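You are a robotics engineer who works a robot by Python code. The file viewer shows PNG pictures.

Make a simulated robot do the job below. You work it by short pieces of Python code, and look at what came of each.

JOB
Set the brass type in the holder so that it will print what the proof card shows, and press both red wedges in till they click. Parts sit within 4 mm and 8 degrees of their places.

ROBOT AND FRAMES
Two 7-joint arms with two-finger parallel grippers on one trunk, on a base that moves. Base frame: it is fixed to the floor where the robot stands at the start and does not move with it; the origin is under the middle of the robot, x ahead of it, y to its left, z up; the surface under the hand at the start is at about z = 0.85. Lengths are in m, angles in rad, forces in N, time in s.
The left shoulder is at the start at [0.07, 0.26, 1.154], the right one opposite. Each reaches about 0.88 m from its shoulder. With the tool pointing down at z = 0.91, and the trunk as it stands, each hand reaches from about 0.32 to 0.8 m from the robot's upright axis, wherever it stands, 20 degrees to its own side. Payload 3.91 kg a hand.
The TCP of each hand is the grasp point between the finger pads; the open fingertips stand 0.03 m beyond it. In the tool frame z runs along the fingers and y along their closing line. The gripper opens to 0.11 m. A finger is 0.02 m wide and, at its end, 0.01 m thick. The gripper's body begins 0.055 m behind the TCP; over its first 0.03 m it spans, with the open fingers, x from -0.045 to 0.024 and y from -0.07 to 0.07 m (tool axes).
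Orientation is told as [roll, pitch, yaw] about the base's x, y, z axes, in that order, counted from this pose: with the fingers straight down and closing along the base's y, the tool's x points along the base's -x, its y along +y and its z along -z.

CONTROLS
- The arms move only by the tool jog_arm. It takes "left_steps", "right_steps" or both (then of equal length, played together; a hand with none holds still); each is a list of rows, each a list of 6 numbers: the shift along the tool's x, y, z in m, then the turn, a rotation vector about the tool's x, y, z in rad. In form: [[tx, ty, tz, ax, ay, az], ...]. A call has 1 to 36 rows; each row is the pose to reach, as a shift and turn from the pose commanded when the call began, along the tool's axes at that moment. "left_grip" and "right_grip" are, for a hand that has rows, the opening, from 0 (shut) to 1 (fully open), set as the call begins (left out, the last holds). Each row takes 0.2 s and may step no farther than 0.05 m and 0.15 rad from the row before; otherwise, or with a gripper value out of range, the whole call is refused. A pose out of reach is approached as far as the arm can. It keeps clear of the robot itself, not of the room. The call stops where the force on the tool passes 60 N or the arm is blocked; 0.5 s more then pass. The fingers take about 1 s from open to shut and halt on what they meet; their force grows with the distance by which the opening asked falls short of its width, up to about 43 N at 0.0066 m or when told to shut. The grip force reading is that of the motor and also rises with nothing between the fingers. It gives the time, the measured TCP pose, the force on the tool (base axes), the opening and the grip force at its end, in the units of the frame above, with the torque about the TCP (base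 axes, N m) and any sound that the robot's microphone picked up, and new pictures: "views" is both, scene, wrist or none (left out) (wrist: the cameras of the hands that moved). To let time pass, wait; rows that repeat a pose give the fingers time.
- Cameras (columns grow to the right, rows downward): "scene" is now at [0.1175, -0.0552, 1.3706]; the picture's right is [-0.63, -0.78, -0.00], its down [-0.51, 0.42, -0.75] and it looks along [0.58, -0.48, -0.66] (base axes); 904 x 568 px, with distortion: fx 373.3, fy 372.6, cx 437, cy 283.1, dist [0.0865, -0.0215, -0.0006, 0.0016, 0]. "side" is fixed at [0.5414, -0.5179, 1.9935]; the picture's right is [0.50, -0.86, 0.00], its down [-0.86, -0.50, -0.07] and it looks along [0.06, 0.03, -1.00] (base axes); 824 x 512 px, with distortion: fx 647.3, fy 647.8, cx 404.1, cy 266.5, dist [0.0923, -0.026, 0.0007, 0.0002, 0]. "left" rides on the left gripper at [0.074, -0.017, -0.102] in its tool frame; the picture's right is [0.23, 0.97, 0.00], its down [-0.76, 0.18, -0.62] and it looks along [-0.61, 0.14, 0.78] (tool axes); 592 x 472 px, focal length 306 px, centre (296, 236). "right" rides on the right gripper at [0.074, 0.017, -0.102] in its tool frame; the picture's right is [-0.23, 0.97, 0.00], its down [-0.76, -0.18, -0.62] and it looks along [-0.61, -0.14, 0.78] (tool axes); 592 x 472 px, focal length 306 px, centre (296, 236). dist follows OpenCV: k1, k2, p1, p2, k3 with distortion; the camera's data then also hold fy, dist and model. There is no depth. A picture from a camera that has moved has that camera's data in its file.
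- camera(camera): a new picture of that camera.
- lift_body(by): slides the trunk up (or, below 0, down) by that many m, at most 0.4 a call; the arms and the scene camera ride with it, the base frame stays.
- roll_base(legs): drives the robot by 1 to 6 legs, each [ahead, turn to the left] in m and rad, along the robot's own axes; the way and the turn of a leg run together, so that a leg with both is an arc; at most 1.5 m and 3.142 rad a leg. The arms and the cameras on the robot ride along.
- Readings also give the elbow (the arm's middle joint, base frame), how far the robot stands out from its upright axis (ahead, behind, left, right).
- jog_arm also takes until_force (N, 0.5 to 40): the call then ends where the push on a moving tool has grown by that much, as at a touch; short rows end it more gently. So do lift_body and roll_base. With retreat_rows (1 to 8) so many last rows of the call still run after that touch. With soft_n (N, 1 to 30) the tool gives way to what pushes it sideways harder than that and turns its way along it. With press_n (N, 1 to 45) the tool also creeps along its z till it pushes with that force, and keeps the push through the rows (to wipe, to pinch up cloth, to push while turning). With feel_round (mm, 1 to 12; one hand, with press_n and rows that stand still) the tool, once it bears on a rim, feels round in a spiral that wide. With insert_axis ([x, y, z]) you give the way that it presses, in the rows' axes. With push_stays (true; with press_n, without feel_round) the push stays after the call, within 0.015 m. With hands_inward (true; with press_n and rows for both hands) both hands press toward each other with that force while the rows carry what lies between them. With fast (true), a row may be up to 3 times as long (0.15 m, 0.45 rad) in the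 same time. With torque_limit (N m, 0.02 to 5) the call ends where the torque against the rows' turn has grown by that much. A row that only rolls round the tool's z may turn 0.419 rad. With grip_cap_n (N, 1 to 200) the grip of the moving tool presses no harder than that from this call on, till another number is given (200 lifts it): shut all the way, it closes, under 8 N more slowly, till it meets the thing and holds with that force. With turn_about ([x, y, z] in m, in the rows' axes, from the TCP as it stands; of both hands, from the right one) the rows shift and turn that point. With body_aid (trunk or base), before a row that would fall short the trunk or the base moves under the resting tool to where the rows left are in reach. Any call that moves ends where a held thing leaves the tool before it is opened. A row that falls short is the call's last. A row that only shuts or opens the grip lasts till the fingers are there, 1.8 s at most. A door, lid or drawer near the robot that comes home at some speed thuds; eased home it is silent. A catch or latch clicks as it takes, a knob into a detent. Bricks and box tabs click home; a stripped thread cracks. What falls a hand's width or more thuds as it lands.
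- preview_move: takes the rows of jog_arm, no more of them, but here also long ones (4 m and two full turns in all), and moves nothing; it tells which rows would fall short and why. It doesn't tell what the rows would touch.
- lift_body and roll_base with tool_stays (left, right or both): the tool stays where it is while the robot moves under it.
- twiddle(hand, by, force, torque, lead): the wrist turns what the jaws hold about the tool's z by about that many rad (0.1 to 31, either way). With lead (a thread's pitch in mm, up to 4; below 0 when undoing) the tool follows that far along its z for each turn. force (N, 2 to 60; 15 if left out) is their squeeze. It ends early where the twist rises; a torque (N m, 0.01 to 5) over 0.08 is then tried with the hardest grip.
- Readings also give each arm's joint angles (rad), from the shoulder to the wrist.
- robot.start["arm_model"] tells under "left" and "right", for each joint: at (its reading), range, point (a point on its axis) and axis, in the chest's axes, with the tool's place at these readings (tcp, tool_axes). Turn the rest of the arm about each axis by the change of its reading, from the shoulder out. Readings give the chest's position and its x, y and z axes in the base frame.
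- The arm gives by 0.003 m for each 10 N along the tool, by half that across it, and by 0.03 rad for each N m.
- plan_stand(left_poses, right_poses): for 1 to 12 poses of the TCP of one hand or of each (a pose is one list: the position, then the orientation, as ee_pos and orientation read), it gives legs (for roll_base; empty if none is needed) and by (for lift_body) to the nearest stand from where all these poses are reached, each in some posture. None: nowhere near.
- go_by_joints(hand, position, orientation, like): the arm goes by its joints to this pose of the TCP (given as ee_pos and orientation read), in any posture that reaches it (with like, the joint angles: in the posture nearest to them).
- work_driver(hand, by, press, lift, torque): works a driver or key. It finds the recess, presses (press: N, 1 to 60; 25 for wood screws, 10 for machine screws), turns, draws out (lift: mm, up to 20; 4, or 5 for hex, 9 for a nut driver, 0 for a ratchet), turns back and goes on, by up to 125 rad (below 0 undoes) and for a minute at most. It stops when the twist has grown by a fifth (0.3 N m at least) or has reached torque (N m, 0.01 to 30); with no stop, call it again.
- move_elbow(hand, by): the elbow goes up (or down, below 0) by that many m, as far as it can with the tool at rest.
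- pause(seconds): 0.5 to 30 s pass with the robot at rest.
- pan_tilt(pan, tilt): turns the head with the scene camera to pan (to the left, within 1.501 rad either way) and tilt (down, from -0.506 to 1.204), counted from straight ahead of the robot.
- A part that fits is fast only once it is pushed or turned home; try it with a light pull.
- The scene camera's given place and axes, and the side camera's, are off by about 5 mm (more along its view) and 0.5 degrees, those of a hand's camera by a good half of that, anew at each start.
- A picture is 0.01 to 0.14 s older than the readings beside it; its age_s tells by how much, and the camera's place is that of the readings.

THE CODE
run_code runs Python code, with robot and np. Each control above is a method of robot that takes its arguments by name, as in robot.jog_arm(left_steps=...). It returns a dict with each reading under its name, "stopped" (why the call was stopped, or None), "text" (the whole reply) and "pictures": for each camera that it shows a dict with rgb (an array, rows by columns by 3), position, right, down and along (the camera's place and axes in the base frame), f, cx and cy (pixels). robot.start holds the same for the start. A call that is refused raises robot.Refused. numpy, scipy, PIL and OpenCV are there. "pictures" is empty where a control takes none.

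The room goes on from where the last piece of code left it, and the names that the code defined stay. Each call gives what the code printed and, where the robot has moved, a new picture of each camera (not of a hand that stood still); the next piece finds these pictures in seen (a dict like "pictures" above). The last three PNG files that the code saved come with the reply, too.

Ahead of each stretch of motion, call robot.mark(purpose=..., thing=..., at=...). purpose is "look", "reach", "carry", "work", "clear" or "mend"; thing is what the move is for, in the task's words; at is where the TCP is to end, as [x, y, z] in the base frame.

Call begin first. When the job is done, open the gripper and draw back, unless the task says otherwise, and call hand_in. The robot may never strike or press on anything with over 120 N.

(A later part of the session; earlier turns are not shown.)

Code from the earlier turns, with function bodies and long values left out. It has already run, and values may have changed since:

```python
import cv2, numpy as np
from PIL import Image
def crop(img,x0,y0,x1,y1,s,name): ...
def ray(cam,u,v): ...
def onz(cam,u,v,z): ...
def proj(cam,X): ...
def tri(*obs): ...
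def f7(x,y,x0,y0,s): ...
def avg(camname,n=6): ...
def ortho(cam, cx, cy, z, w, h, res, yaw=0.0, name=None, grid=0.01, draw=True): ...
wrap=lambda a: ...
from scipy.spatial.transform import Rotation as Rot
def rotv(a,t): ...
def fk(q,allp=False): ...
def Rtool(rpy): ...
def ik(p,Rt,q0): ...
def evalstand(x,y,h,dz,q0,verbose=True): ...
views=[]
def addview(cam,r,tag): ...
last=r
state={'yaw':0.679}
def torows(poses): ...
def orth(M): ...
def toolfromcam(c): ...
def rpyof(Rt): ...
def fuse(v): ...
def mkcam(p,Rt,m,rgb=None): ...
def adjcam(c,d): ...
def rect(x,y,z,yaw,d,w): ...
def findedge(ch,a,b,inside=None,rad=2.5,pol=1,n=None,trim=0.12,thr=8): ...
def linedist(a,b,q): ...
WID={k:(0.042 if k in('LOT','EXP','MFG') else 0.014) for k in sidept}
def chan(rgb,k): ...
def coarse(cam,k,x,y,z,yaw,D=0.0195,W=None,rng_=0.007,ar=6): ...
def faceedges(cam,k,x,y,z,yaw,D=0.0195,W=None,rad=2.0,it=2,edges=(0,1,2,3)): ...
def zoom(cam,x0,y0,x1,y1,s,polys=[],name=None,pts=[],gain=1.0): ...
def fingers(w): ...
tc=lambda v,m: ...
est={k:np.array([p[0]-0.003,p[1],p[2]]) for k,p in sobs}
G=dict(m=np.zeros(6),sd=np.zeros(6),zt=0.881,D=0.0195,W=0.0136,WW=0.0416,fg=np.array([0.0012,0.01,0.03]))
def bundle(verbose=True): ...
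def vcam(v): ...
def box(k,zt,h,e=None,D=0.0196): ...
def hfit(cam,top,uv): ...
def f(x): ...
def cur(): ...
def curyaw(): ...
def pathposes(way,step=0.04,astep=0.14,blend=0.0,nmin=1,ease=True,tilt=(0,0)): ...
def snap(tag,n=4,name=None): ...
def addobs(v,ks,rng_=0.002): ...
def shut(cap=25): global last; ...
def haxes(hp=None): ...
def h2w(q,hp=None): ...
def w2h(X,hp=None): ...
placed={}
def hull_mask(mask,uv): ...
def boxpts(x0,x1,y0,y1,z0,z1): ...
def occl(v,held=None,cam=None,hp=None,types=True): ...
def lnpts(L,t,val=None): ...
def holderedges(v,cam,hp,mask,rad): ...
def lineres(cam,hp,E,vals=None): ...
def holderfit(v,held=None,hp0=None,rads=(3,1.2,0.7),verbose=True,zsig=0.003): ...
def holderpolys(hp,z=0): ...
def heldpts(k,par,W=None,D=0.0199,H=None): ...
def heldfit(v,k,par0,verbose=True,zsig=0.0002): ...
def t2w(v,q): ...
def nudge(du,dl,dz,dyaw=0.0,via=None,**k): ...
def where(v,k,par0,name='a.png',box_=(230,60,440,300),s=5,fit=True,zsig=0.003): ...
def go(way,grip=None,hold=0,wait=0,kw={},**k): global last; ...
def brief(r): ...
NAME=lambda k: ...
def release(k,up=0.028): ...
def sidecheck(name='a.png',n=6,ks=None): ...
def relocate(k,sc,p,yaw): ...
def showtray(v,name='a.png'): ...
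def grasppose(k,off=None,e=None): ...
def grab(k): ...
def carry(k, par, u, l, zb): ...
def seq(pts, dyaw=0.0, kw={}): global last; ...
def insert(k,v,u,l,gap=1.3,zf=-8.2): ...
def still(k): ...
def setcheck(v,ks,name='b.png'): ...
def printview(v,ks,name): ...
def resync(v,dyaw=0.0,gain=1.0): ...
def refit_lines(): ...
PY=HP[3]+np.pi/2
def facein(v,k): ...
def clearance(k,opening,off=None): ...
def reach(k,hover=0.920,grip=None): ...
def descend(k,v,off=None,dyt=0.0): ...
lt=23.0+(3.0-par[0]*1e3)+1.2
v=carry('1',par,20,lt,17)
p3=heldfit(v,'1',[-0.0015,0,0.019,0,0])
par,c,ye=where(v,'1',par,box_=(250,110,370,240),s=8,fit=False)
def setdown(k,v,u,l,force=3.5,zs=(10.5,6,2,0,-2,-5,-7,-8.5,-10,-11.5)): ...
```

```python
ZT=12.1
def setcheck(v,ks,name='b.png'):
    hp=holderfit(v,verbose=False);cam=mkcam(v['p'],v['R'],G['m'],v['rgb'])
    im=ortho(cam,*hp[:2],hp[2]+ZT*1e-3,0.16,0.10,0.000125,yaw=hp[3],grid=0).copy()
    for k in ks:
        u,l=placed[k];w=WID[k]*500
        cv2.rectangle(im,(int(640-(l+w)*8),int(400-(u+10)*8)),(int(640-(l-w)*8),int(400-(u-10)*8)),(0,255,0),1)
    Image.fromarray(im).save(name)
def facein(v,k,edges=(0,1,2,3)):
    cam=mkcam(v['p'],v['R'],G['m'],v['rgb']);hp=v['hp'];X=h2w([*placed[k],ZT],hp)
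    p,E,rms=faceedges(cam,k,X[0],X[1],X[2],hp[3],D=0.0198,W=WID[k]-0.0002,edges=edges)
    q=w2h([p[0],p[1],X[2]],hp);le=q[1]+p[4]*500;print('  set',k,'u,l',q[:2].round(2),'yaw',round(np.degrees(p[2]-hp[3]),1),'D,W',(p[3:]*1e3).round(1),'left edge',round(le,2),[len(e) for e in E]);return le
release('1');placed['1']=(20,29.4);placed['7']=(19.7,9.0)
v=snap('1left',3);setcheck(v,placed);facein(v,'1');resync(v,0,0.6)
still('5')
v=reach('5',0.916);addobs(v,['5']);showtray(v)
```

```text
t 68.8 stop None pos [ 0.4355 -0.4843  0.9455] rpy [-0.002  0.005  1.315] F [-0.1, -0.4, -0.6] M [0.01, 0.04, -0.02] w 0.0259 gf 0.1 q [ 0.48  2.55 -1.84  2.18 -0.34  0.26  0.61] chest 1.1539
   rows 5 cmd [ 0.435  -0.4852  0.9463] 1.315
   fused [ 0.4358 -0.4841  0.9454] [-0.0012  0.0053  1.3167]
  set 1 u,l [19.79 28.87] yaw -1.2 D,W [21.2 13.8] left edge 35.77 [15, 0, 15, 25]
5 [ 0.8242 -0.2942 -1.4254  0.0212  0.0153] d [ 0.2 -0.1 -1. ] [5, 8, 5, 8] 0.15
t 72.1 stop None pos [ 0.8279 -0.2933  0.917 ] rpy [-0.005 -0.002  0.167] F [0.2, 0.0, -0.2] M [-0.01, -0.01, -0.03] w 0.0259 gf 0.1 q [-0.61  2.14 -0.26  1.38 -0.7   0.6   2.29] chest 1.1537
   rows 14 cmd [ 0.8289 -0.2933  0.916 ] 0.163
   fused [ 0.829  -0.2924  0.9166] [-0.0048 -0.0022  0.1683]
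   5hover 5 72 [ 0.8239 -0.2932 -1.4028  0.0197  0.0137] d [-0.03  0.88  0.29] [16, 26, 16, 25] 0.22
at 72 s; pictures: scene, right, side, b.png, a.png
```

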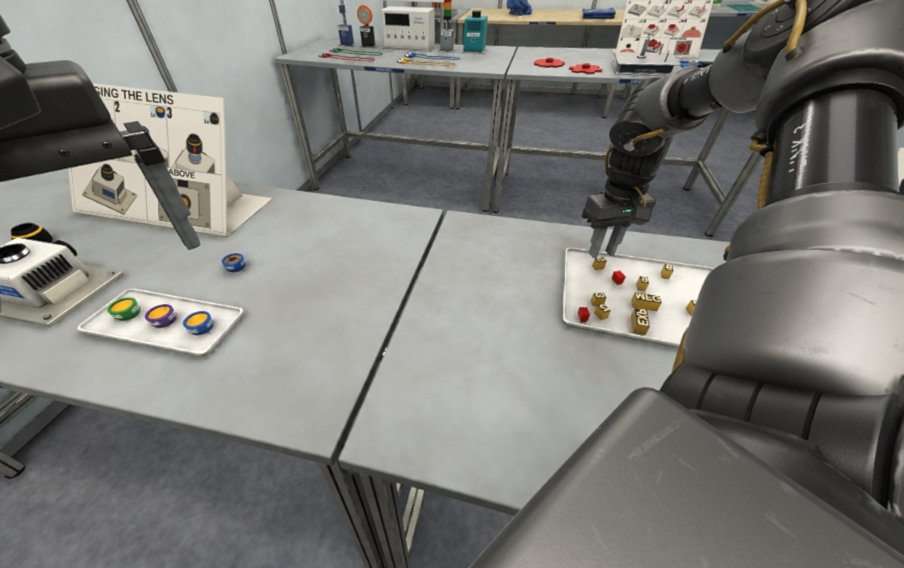

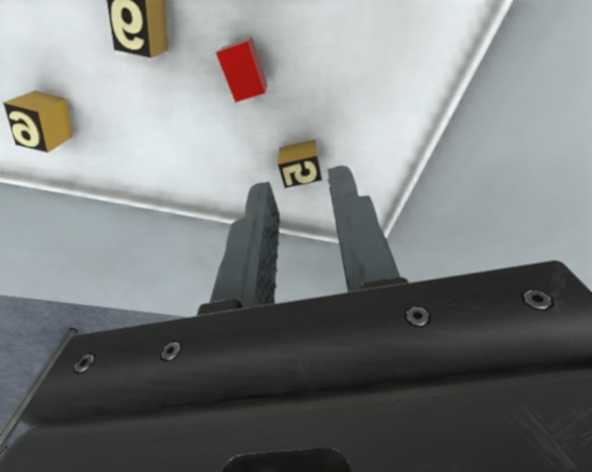

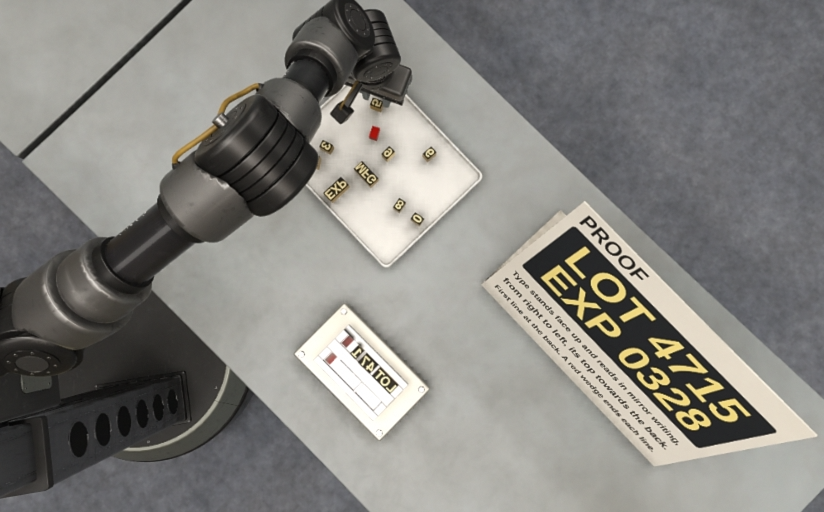

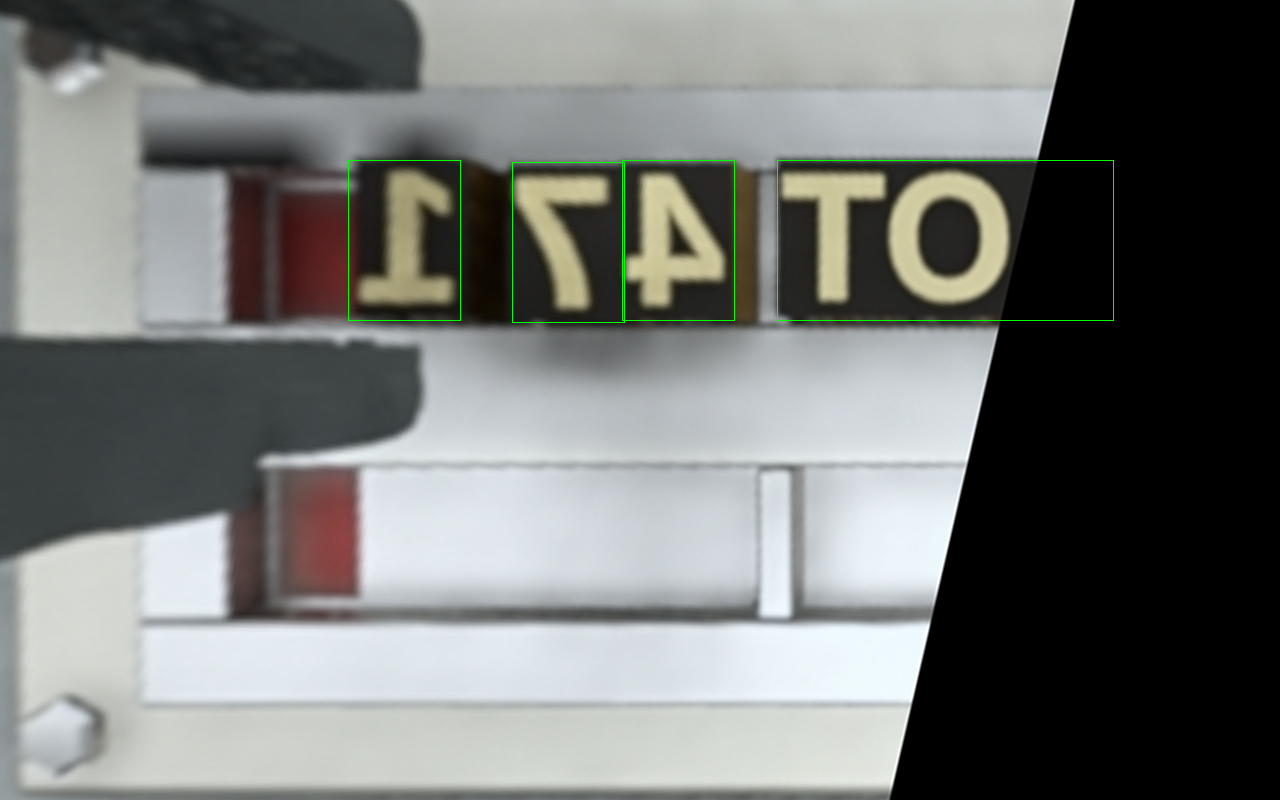

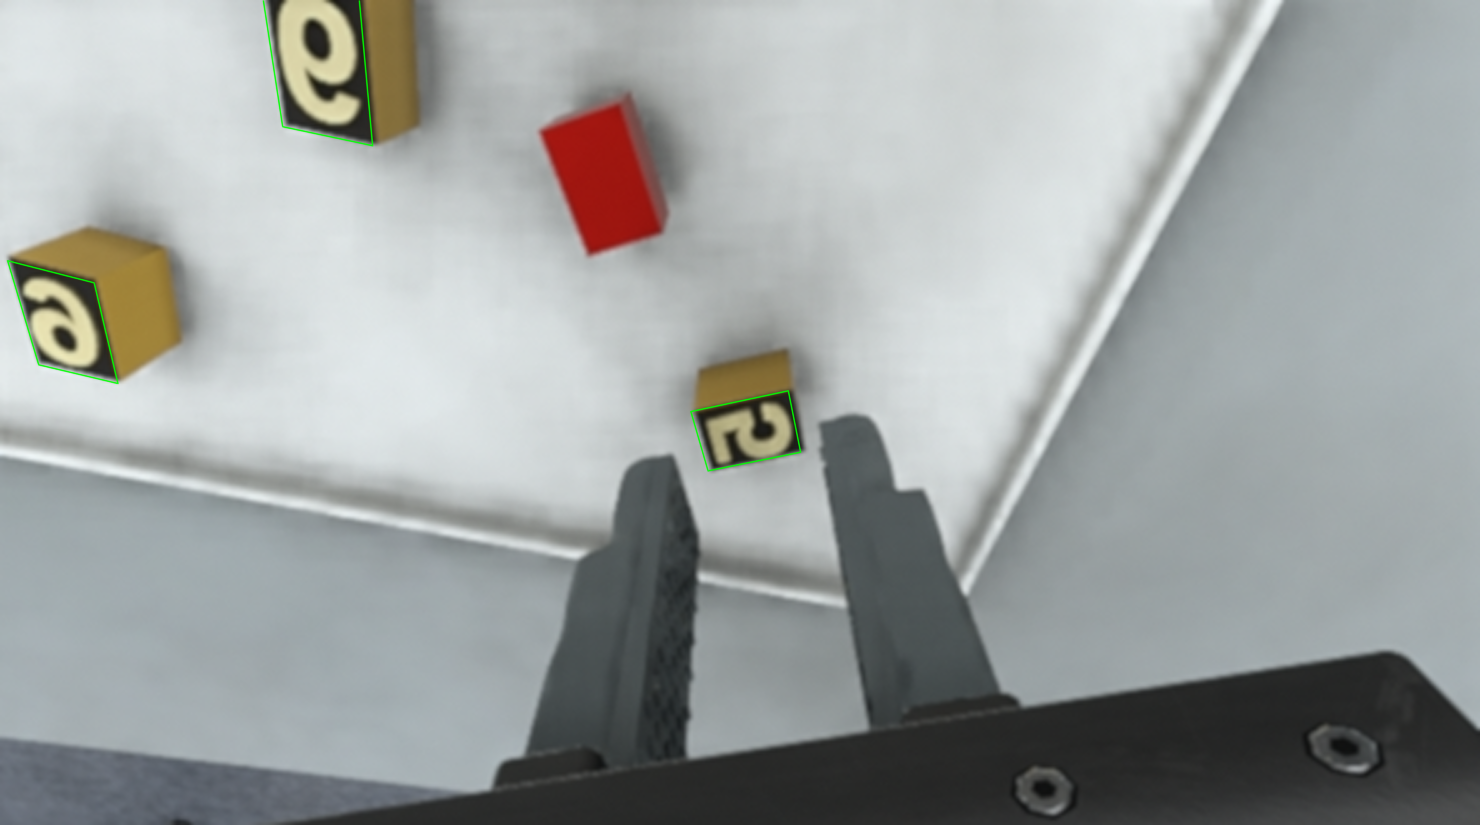

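```python
addobs(v,['9']);bundle(False);print(G['m'].round(4),round(G['zt'],4),v['dv'].round(4));placed['1']=(19.8,28.9)
descend('5',v);par=grab('5')
v=carry('5',par,20,44.8,16)
par,c,ye=where(v,'5',par,box_=(210,10,450,290),s=4);facein(v,'1')
```

```text
5hover 9 59 [ 0.7941 -0.4176 -0.3467  0.0196  0.0137] d [-0.49  0.39 -0.51] [21, 29, 23, 27] 0.19
[ 0.0011 -0.0036  0.0025 -0.0038  0.0017 -0.0008] 0.8758 [ 0.0002 -0.0007 -0.0004 -0.0001 -0.      0.0005]
correction [ -0.4   0.  -20.9] 0.0
t 73.3 stop None pos [ 0.8277 -0.2941  0.8961] rpy [-0.005 -0.002  0.168] F [0.7, 1.5, -0.1] M [0.0, 0.02, 0.01] w 0.0259 gf 0.0 q [-0.66  2.12 -0.23  1.37 -0.68  0.57  2.3 ] chest 1.1537
   rows 4 cmd [ 0.8288 -0.293   0.8953] 0.163
t 74.4 stop None pos [ 0.8276 -0.2936  0.8952] rpy [-0.004  0.     0.161] F [0.9, 0.0, -0.4] M [-0.01, 0.01, 0.01] w 0.019 gf 25.8 q [-0.66  2.11 -0.22  1.37 -0.68  0.57  2.31] chest 1.1537
   EXTRA {'right_mean force': [-0.27, -0.03, 0.02]}
   fused [ 0.8286 -0.2929  0.8952] [-0.0045 -0.0002  0.1609]
held 5 [ 5.48 -0.16 19.36  0.93 -0.39] [(30, 0.18), (28, 0.45), (0, 0), (27, 0.1), (14, -0.26), (13, 0.34)]
t 77.9 stop None pos [ 0.4404 -0.4647  0.9456] rpy [0.004 0.    1.316] F [0.1, 0.5, -0.3] M [-0.02, -0.01, -0.02] w 0.019 gf 25.4 q [ 0.51  2.56 -1.78  2.23 -0.41  0.23  0.65] chest 1.1541
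   rows 15 cmd [ 0.4404 -0.4625  0.9441] 1.315
   fused [ 0.4406 -0.464   0.9451] [0.0032 0.0008 1.3162]
held 5 [ 5.65  0.03 19.36  0.19  1.23] [(30, 0.06), (28, 0.14), (0, 0), (27, -0.09), (14, -0.15), (14, 0.25)]
holder [ 0.409  -0.5066  0.8875 -0.2576] d [ 0.44 -0.56  0.29 -1.73]
   {'A': (15, 0.02), 'Ev': (2, -0.03), 'Ds': (11, -0.02), 'Es': (16, 0.05), 'F': (20, -0.04), 'J': (4, -0.01), 'K': (4, 0.27), 'L': (5, -0.07)}
bottom centre u,l,z [19.56 43.08 16.75] top [19.63 43.55 38.24] yaw -0.0002
  set 1 u,l [19.74 28.75] yaw -0.6 D,W [21.3 13.8] left edge 35.65 [13, 0, 18, 28]
at 78 s; pictures: scene, right, side, a.png
```

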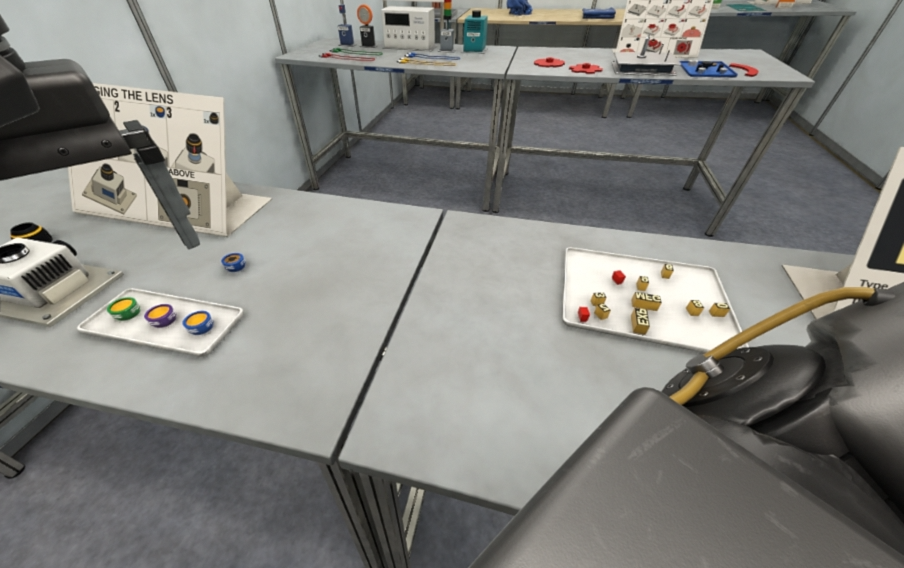

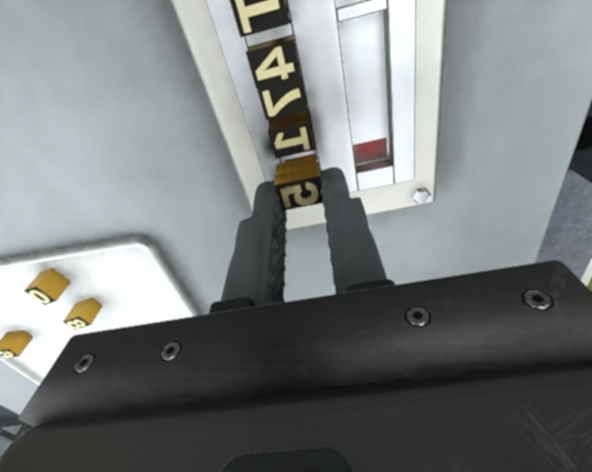

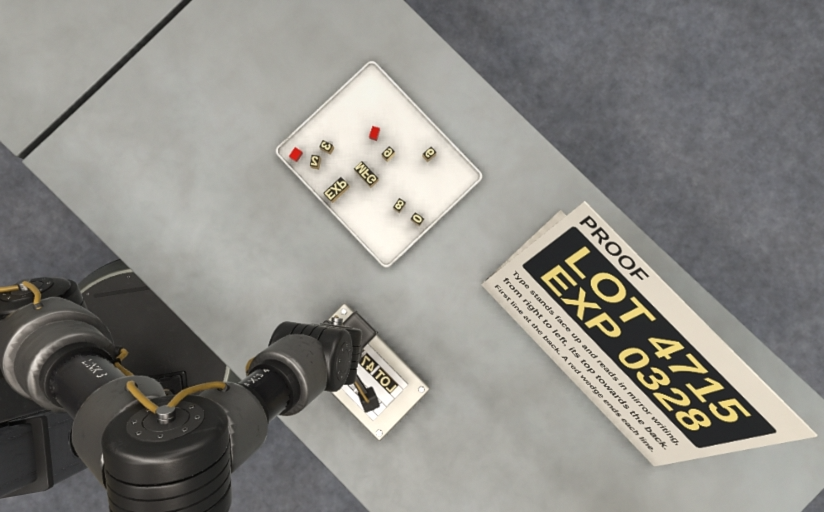

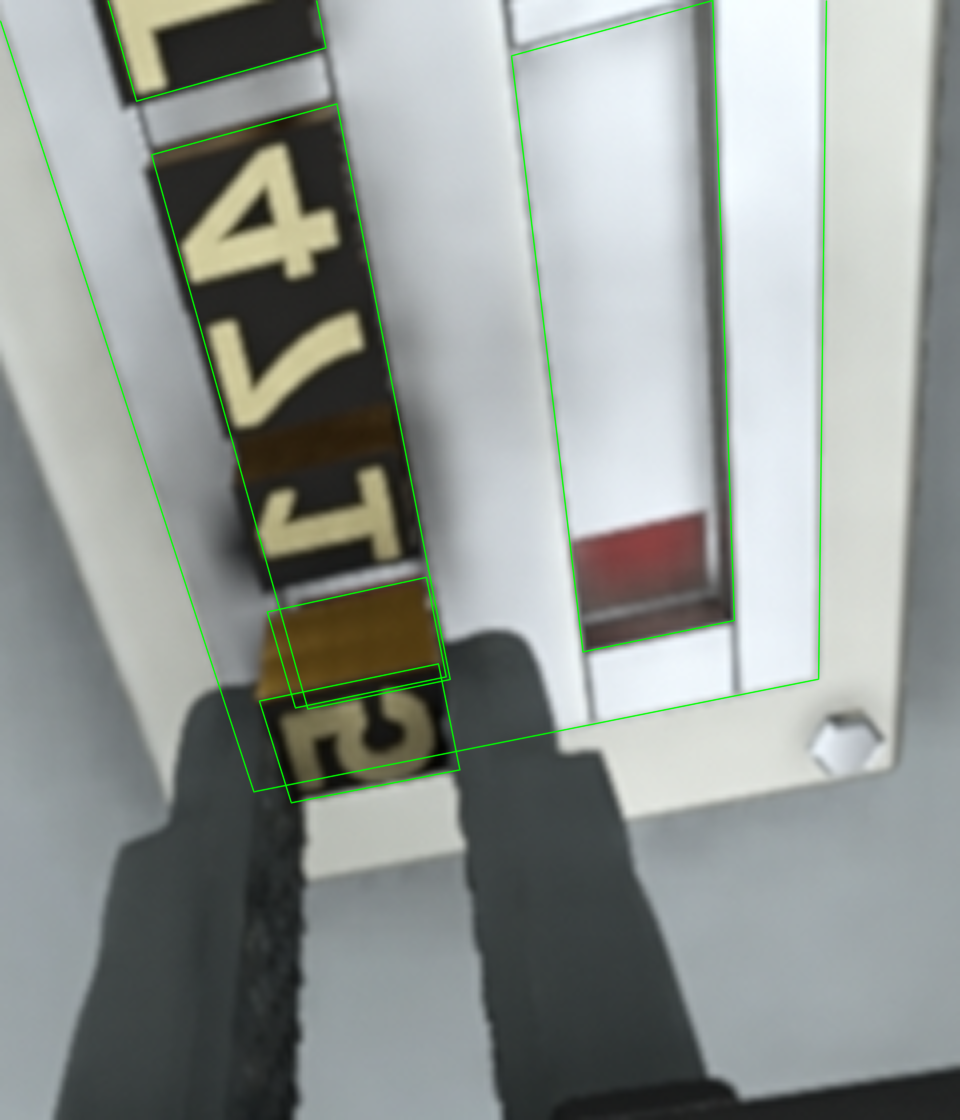

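```python
def insert(k,v,u,l,gap=1.6,zf=-8.7):
    c=v['c'];du=u-c[0];dl=l+gap-c[1];z0=c[2]
    dyaw=wrap(PY-rpyof(v['R'])[2])*0.5-v['yawerr']*0.5
    sl=([] if gap<3 else list(np.arange(2,gap-0.9,2.0)))+[gap+s for s in(-0.6,0.2,1.0,1.8,2.6,3.3)]
    pts=[(du,dl,-1.0)]+[(du,dl,z-z0) for z in (10.5,6,2,0,-2,-5.5,zf)]+[(du,dl-s,zf-z0) for s in sl]
    p0,m0_=seq(pts,dyaw,dict(until_force=3.5));print('rows',len(pts))
    v2=snap(k+'in');par,c2,ye=where(v2,k,v['par'],box_=(130,10,450,290),s=4,fit=False)
    if last['stopped']: state['p']=p0+np.array([du,c2[1]-c[1],c2[2]-c[2]])*1e-3@haxes()
    return v2
v2=insert('5',v,19.85,36.6,gap=7.9)
```

```text
t 81.9 stop stopped in row 17 (right hand): the force on the tool changed by as much as was asked; the commanded pose now lies on the row's line, as far along as the tool got pos [ 0.438  -0.4699  0.919 ] rpy [ 0.003 -0.002  1.314] F [1.1, 1.6, 0.4] M [0.09, -0.03, 0.0] w 0.019 gf 25.7 q [ 0.56  2.5  -1.83  2.2  -0.4   0.18  0.63] chest 1.1541
rows 17
   fused [ 0.4381 -0.4695  0.9192] [ 0.0029 -0.0014  1.3162]
holder [ 0.4076 -0.5058  0.8872 -0.254 ] d [-0.9   0.2  -0.03  1.81]
   {'A': (15, -0.01), 'Ev': (2, -0.01), 'Ds': (11, 0.0), 'Es': (16, -0.04), 'F': (21, 0.03), 'I': (4, 0.02), 'J': (4, -0.14), 'K': (6, 0.25), 'L': (7, -0.04)}
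bottom centre u,l,z [20.21 36.77 -8.9 ] top [20.27 37.2  12.59] yaw -0.0038
at 82 s; pictures: scene, right, side, a.png
```

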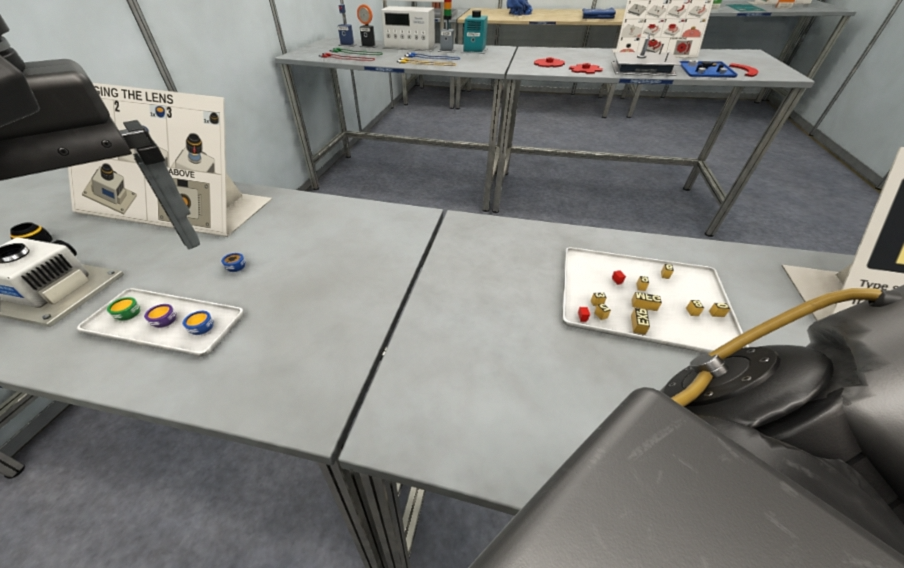

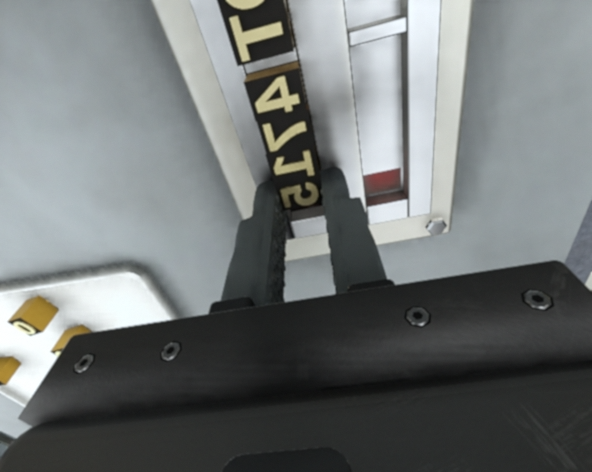

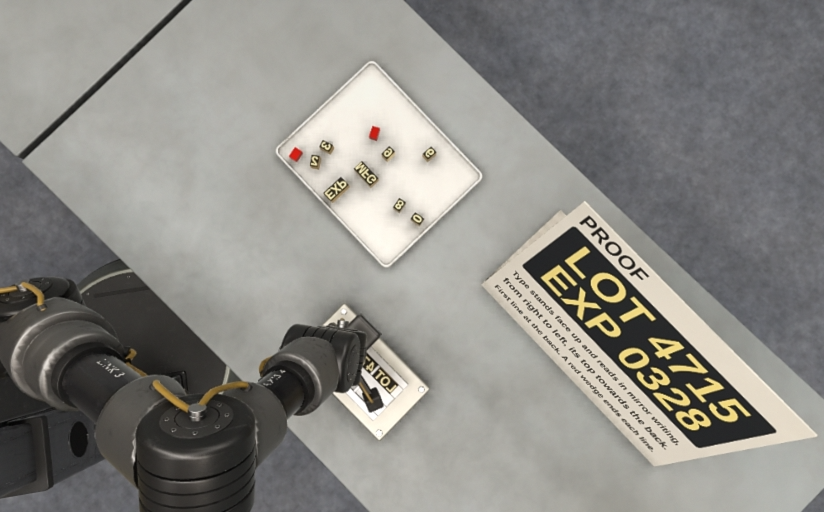

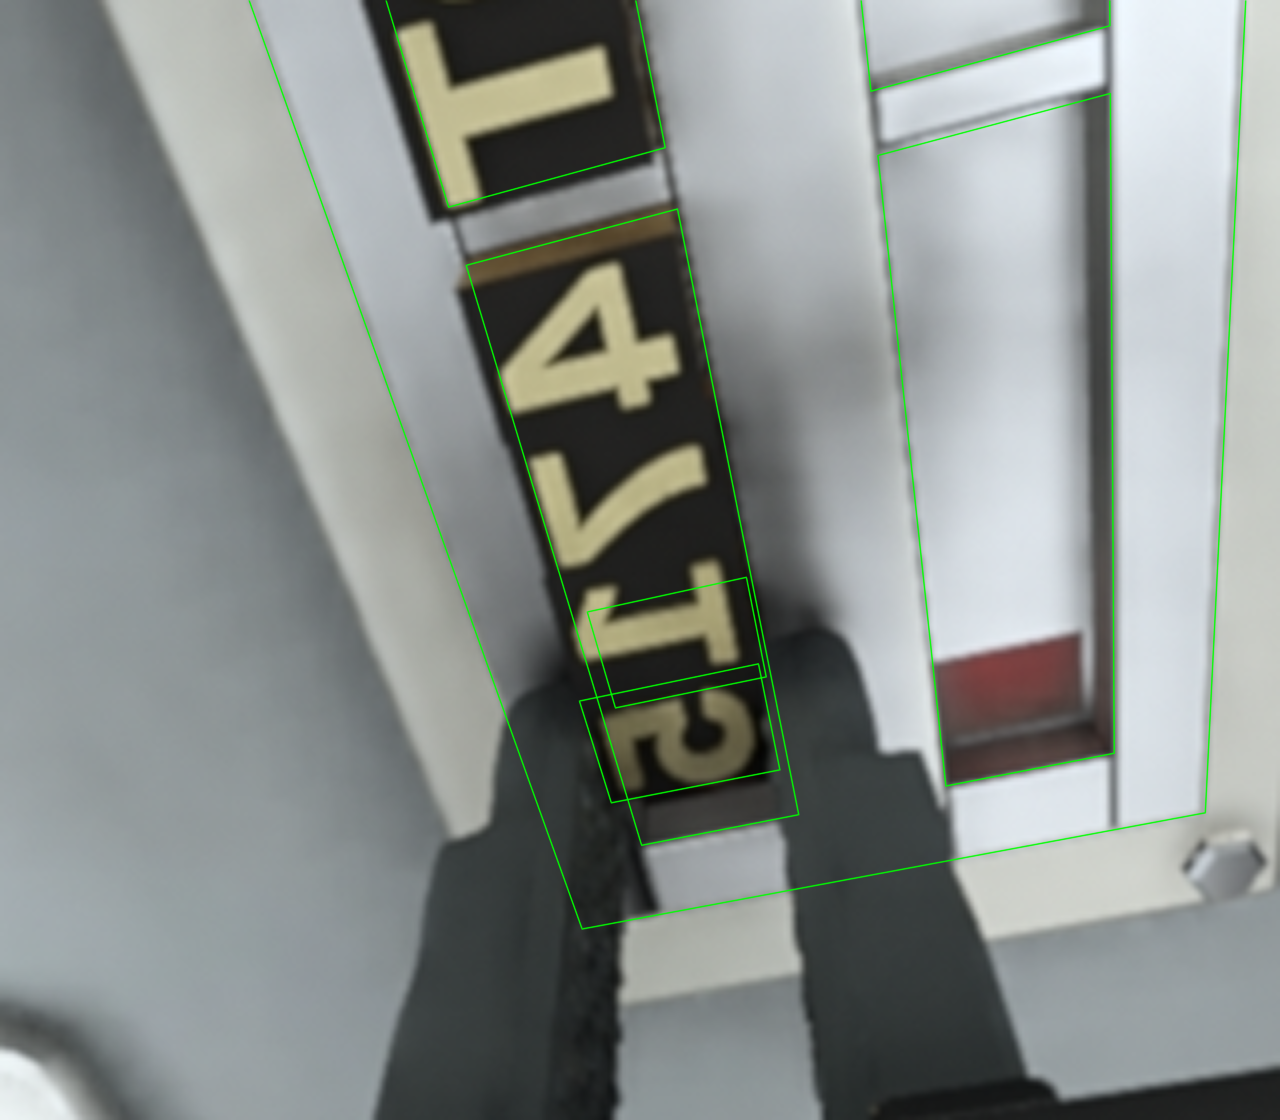

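```python
release('5');placed['1']=(20,22.9);placed['5']=(20,36.9)
v=snap('5left',3);setcheck(v,placed);facein(v,'5',(0,2,3));resync(v,0,0.6)
still('EXP');print(clearance('EXP',0.026))
g,y=grasppose('EXP')
r=robot.preview_move(right_steps=torows([(g+[0,0,0.06],Rtool([0,0,y])),(g,Rtool([0,0,y])),(g+[0,0,0.06],Rtool([0,0,y])),(h2w([-20,-38,75]),Rtool([0,0,PY])),(h2w([-20,-38,30]),Rtool([0,0,PY])),(h2w([-20,55,75]),Rtool([0,0,PY]))]));print(r['text'])
assert 'every row' in r['text']
v=reach('EXP',0.916);addobs(v,['EXP']);showtray(v)
```

```text
t 84.3 stop None pos [ 0.4379 -0.4707  0.9459] rpy [ 0.003 -0.002  1.314] F [0.0, 0.6, 0.0] M [0.01, 0.02, -0.01] w 0.026 gf 0.0 q [ 0.48  2.56 -1.8   2.21 -0.36  0.25  0.64] chest 1.1543
   rows 5 cmd [ 0.4391 -0.4687  0.9464] 1.314
   fused [ 0.4388 -0.4698  0.9466] [ 0.0034 -0.0011  1.3154]
  set 5 u,l [19.64 37.85] yaw -0.9 D,W [21.  13.8] left edge 44.75 [16, 0, 16, 1]
EXP [ 0.6578 -0.3086 -1.8713  0.0211  0.0441] d [-0.5 -0.  -0.6] [16, 8, 16, 8] 0.26
{}
every row is in reach
t 87.7 stop None pos [ 0.6563 -0.3098  0.9155] rpy [-0.004  0.002 -0.292] F [-0.5, -0.1, 0.4] M [0.03, -0.02, 0.02] w 0.026 gf 0.0 q [-0.01  2.22 -0.84  2.07 -0.58  0.25  2.88] chest 1.1528
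   rows 14 cmd [ 0.6582 -0.3086  0.916 ] -0.289
   fused [ 0.6562 -0.3097  0.9157] [-0.0029  0.002  -0.2916]
   EXPhover EXP 58 [ 0.6573 -0.3096 -1.8626  0.0194  0.0417] d [-0.95 -1.   -0.13] [30, 27, 30, 16] 0.2
at 88 s; pictures: scene, right, side, b.png, a.png
```

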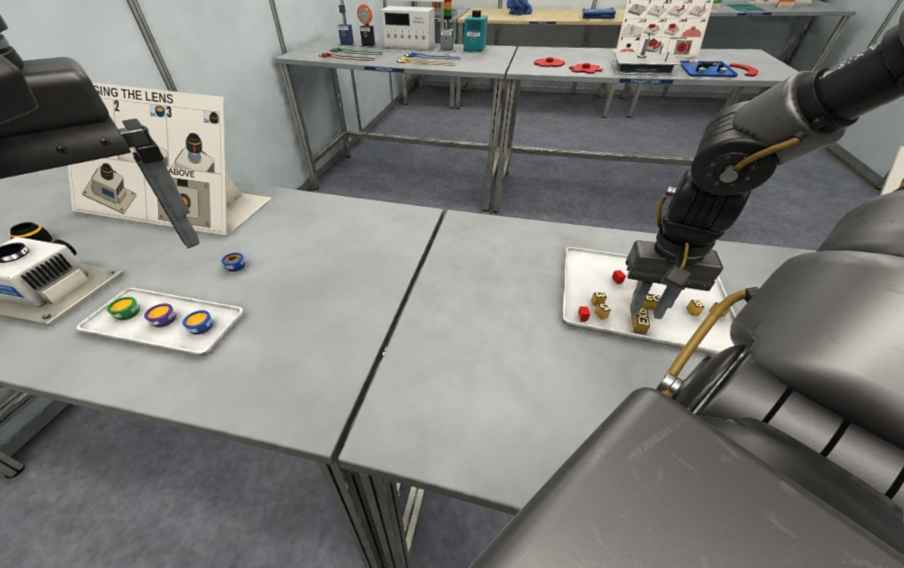

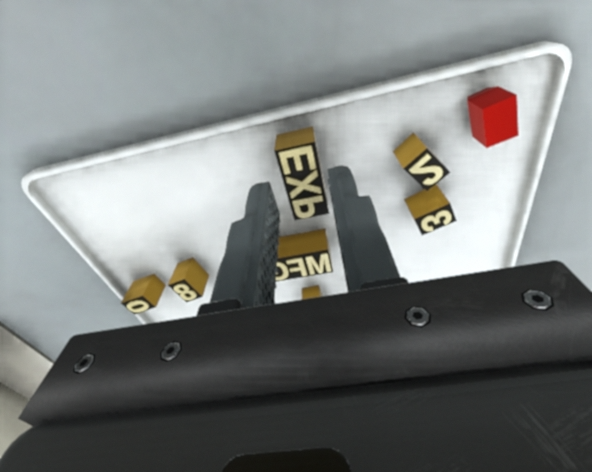

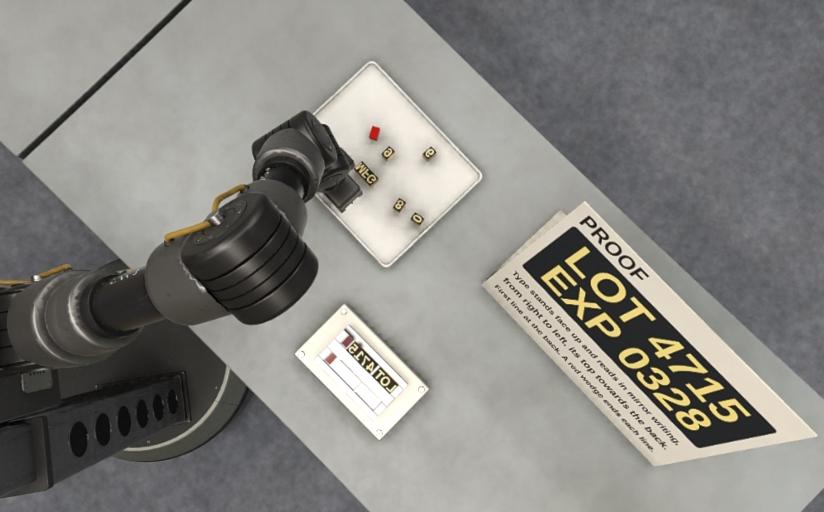

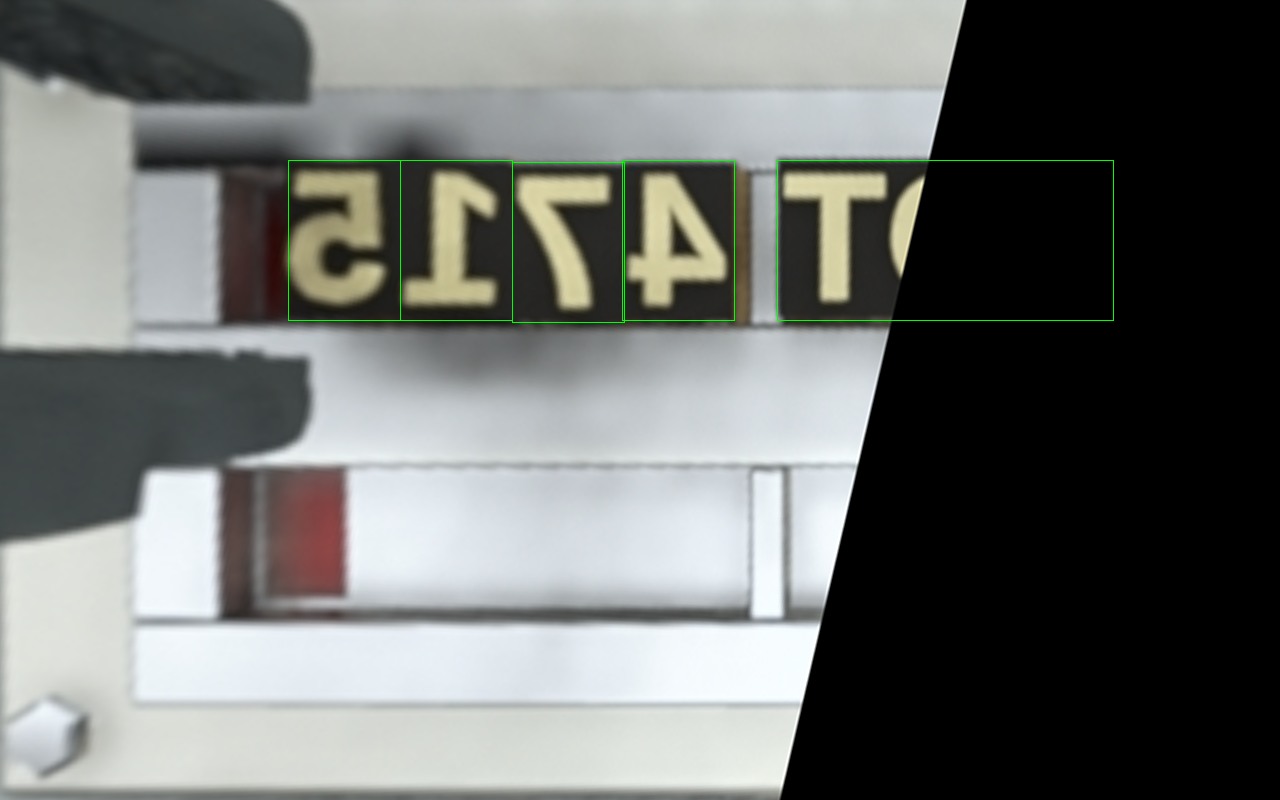

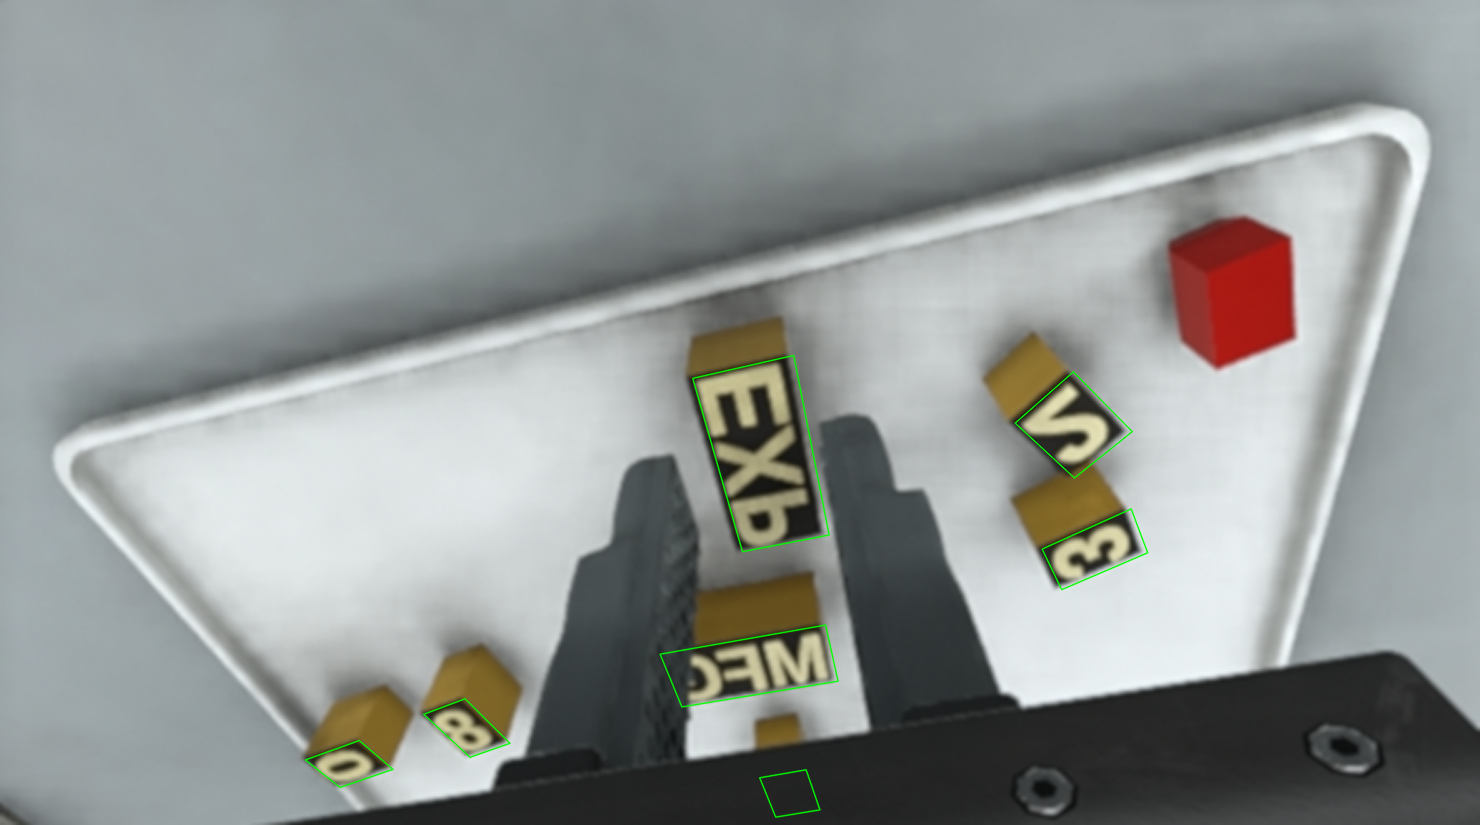

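```python
addobs(v,['2','3','8']);bundle(False);print(G['m'].round(4),round(G['zt'],4),v['dv'].round(4))
descend('EXP',v);par=grab('EXP')
v=carry('EXP',par,-20,-38.2,15)
par,c,ye=where(v,'EXP',par,box_=(100,60,420,310),s=4)
```

```text
EXPhover 2 63 [ 0.6812 -0.2526  3.4967  0.0197  0.0138] d [-0.68 -1.02 -0.38] [20, 22, 19, 21] 0.23
   EXPhover 3 48 [ 0.7136 -0.2566  1.6076  0.0195  0.0136] d [-0.83 -1.17 -0.52] [12, 24, 11, 25] 0.26
   EXPhover 8 29 [ 0.6888 -0.419  -0.0662  0.0197  0.0142] d [-0.73 -0.92  0.41] [11, 16, 12, 17] 0.28
[ 0.001  -0.0037  0.0025 -0.0042  0.0023 -0.0014] 0.8756 [ 0.0004  0.0009  0.0002  0.0001 -0.0001  0.0004]
correction [  1.3   0.1 -20.8] 0.0
t 88.9 stop None pos [ 0.6581 -0.3097  0.8966] rpy [-0.004  0.001 -0.292] F [-0.2, -0.6, -0.3] M [0.02, -0.03, 0.01] w 0.026 gf 0.1 q [-0.03  2.17 -0.83  2.05 -0.58  0.21  2.87] chest 1.1528
   rows 4 cmd [ 0.6579 -0.3088  0.8951] -0.289
t 89.7 stop None pos [ 0.6578 -0.3098  0.8964] rpy [-0.002  0.002 -0.292] F [0.6, 0.4, 0.4] M [-0.05, -0.01, 0.02] w 0.0194 gf 23.6 q [-0.03  2.17 -0.83  2.05 -0.58  0.21  2.87] chest 1.1528
   EXTRA {'right_mean force': [-0.08, 0.2, -0.33]}
   fused [ 0.6584 -0.3097  0.8958] [-0.0022  0.0012 -0.2911]
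held EXP [ 0.02 -0.15 20.28 -0.12 -0.51] [(30, 0.0), (16, 0.28), (1, -0.02), (27, 0.07), (13, -0.02), (12, 0.11)]
t 93.4 stop None pos [ 0.3799 -0.5385  0.9436] rpy [0.005 0.004 1.315] F [-0.4, -0.4, -0.9] M [-0.03, 0.03, 0.0] w 0.0194 gf 23.4 q [ 0.34  2.47 -2.19  2.05  0.07  0.36  0.48] chest 1.1534
   rows 15 cmd [ 0.3793 -0.538   0.944 ] 1.315
   fused [ 0.3807 -0.5386  0.9439] [0.0049 0.0038 1.3154]
held EXP [ 0.54  0.11 19.33  0.15  0.45] [(30, 0.02), (23, 0.07), (1, 0.04), (28, 0.16), (13, -0.51), (13, 0.4)]
holder [ 0.4088 -0.5063  0.8869 -0.2482] d [ 0.32 -0.25 -0.34  7.68]
   {'A': (11, 0.02), 'Bv': (1, -0.02), 'Cv': (1, -0.09), 'Dv': (2, 0.04), 'Ev': (2, 0.03), 'Ds': (5, -0.12), 'F': (7, 0.02), 'G': (12, -0.0), 'H': (3, 0.48), 'K': (1, -0.13)}
bottom centre u,l,z [-19.67 -39.11  16.22] top [-19.56 -38.86  37.72] yaw -0.0098
at 93 s; pictures: scene, right, side, a.png
```

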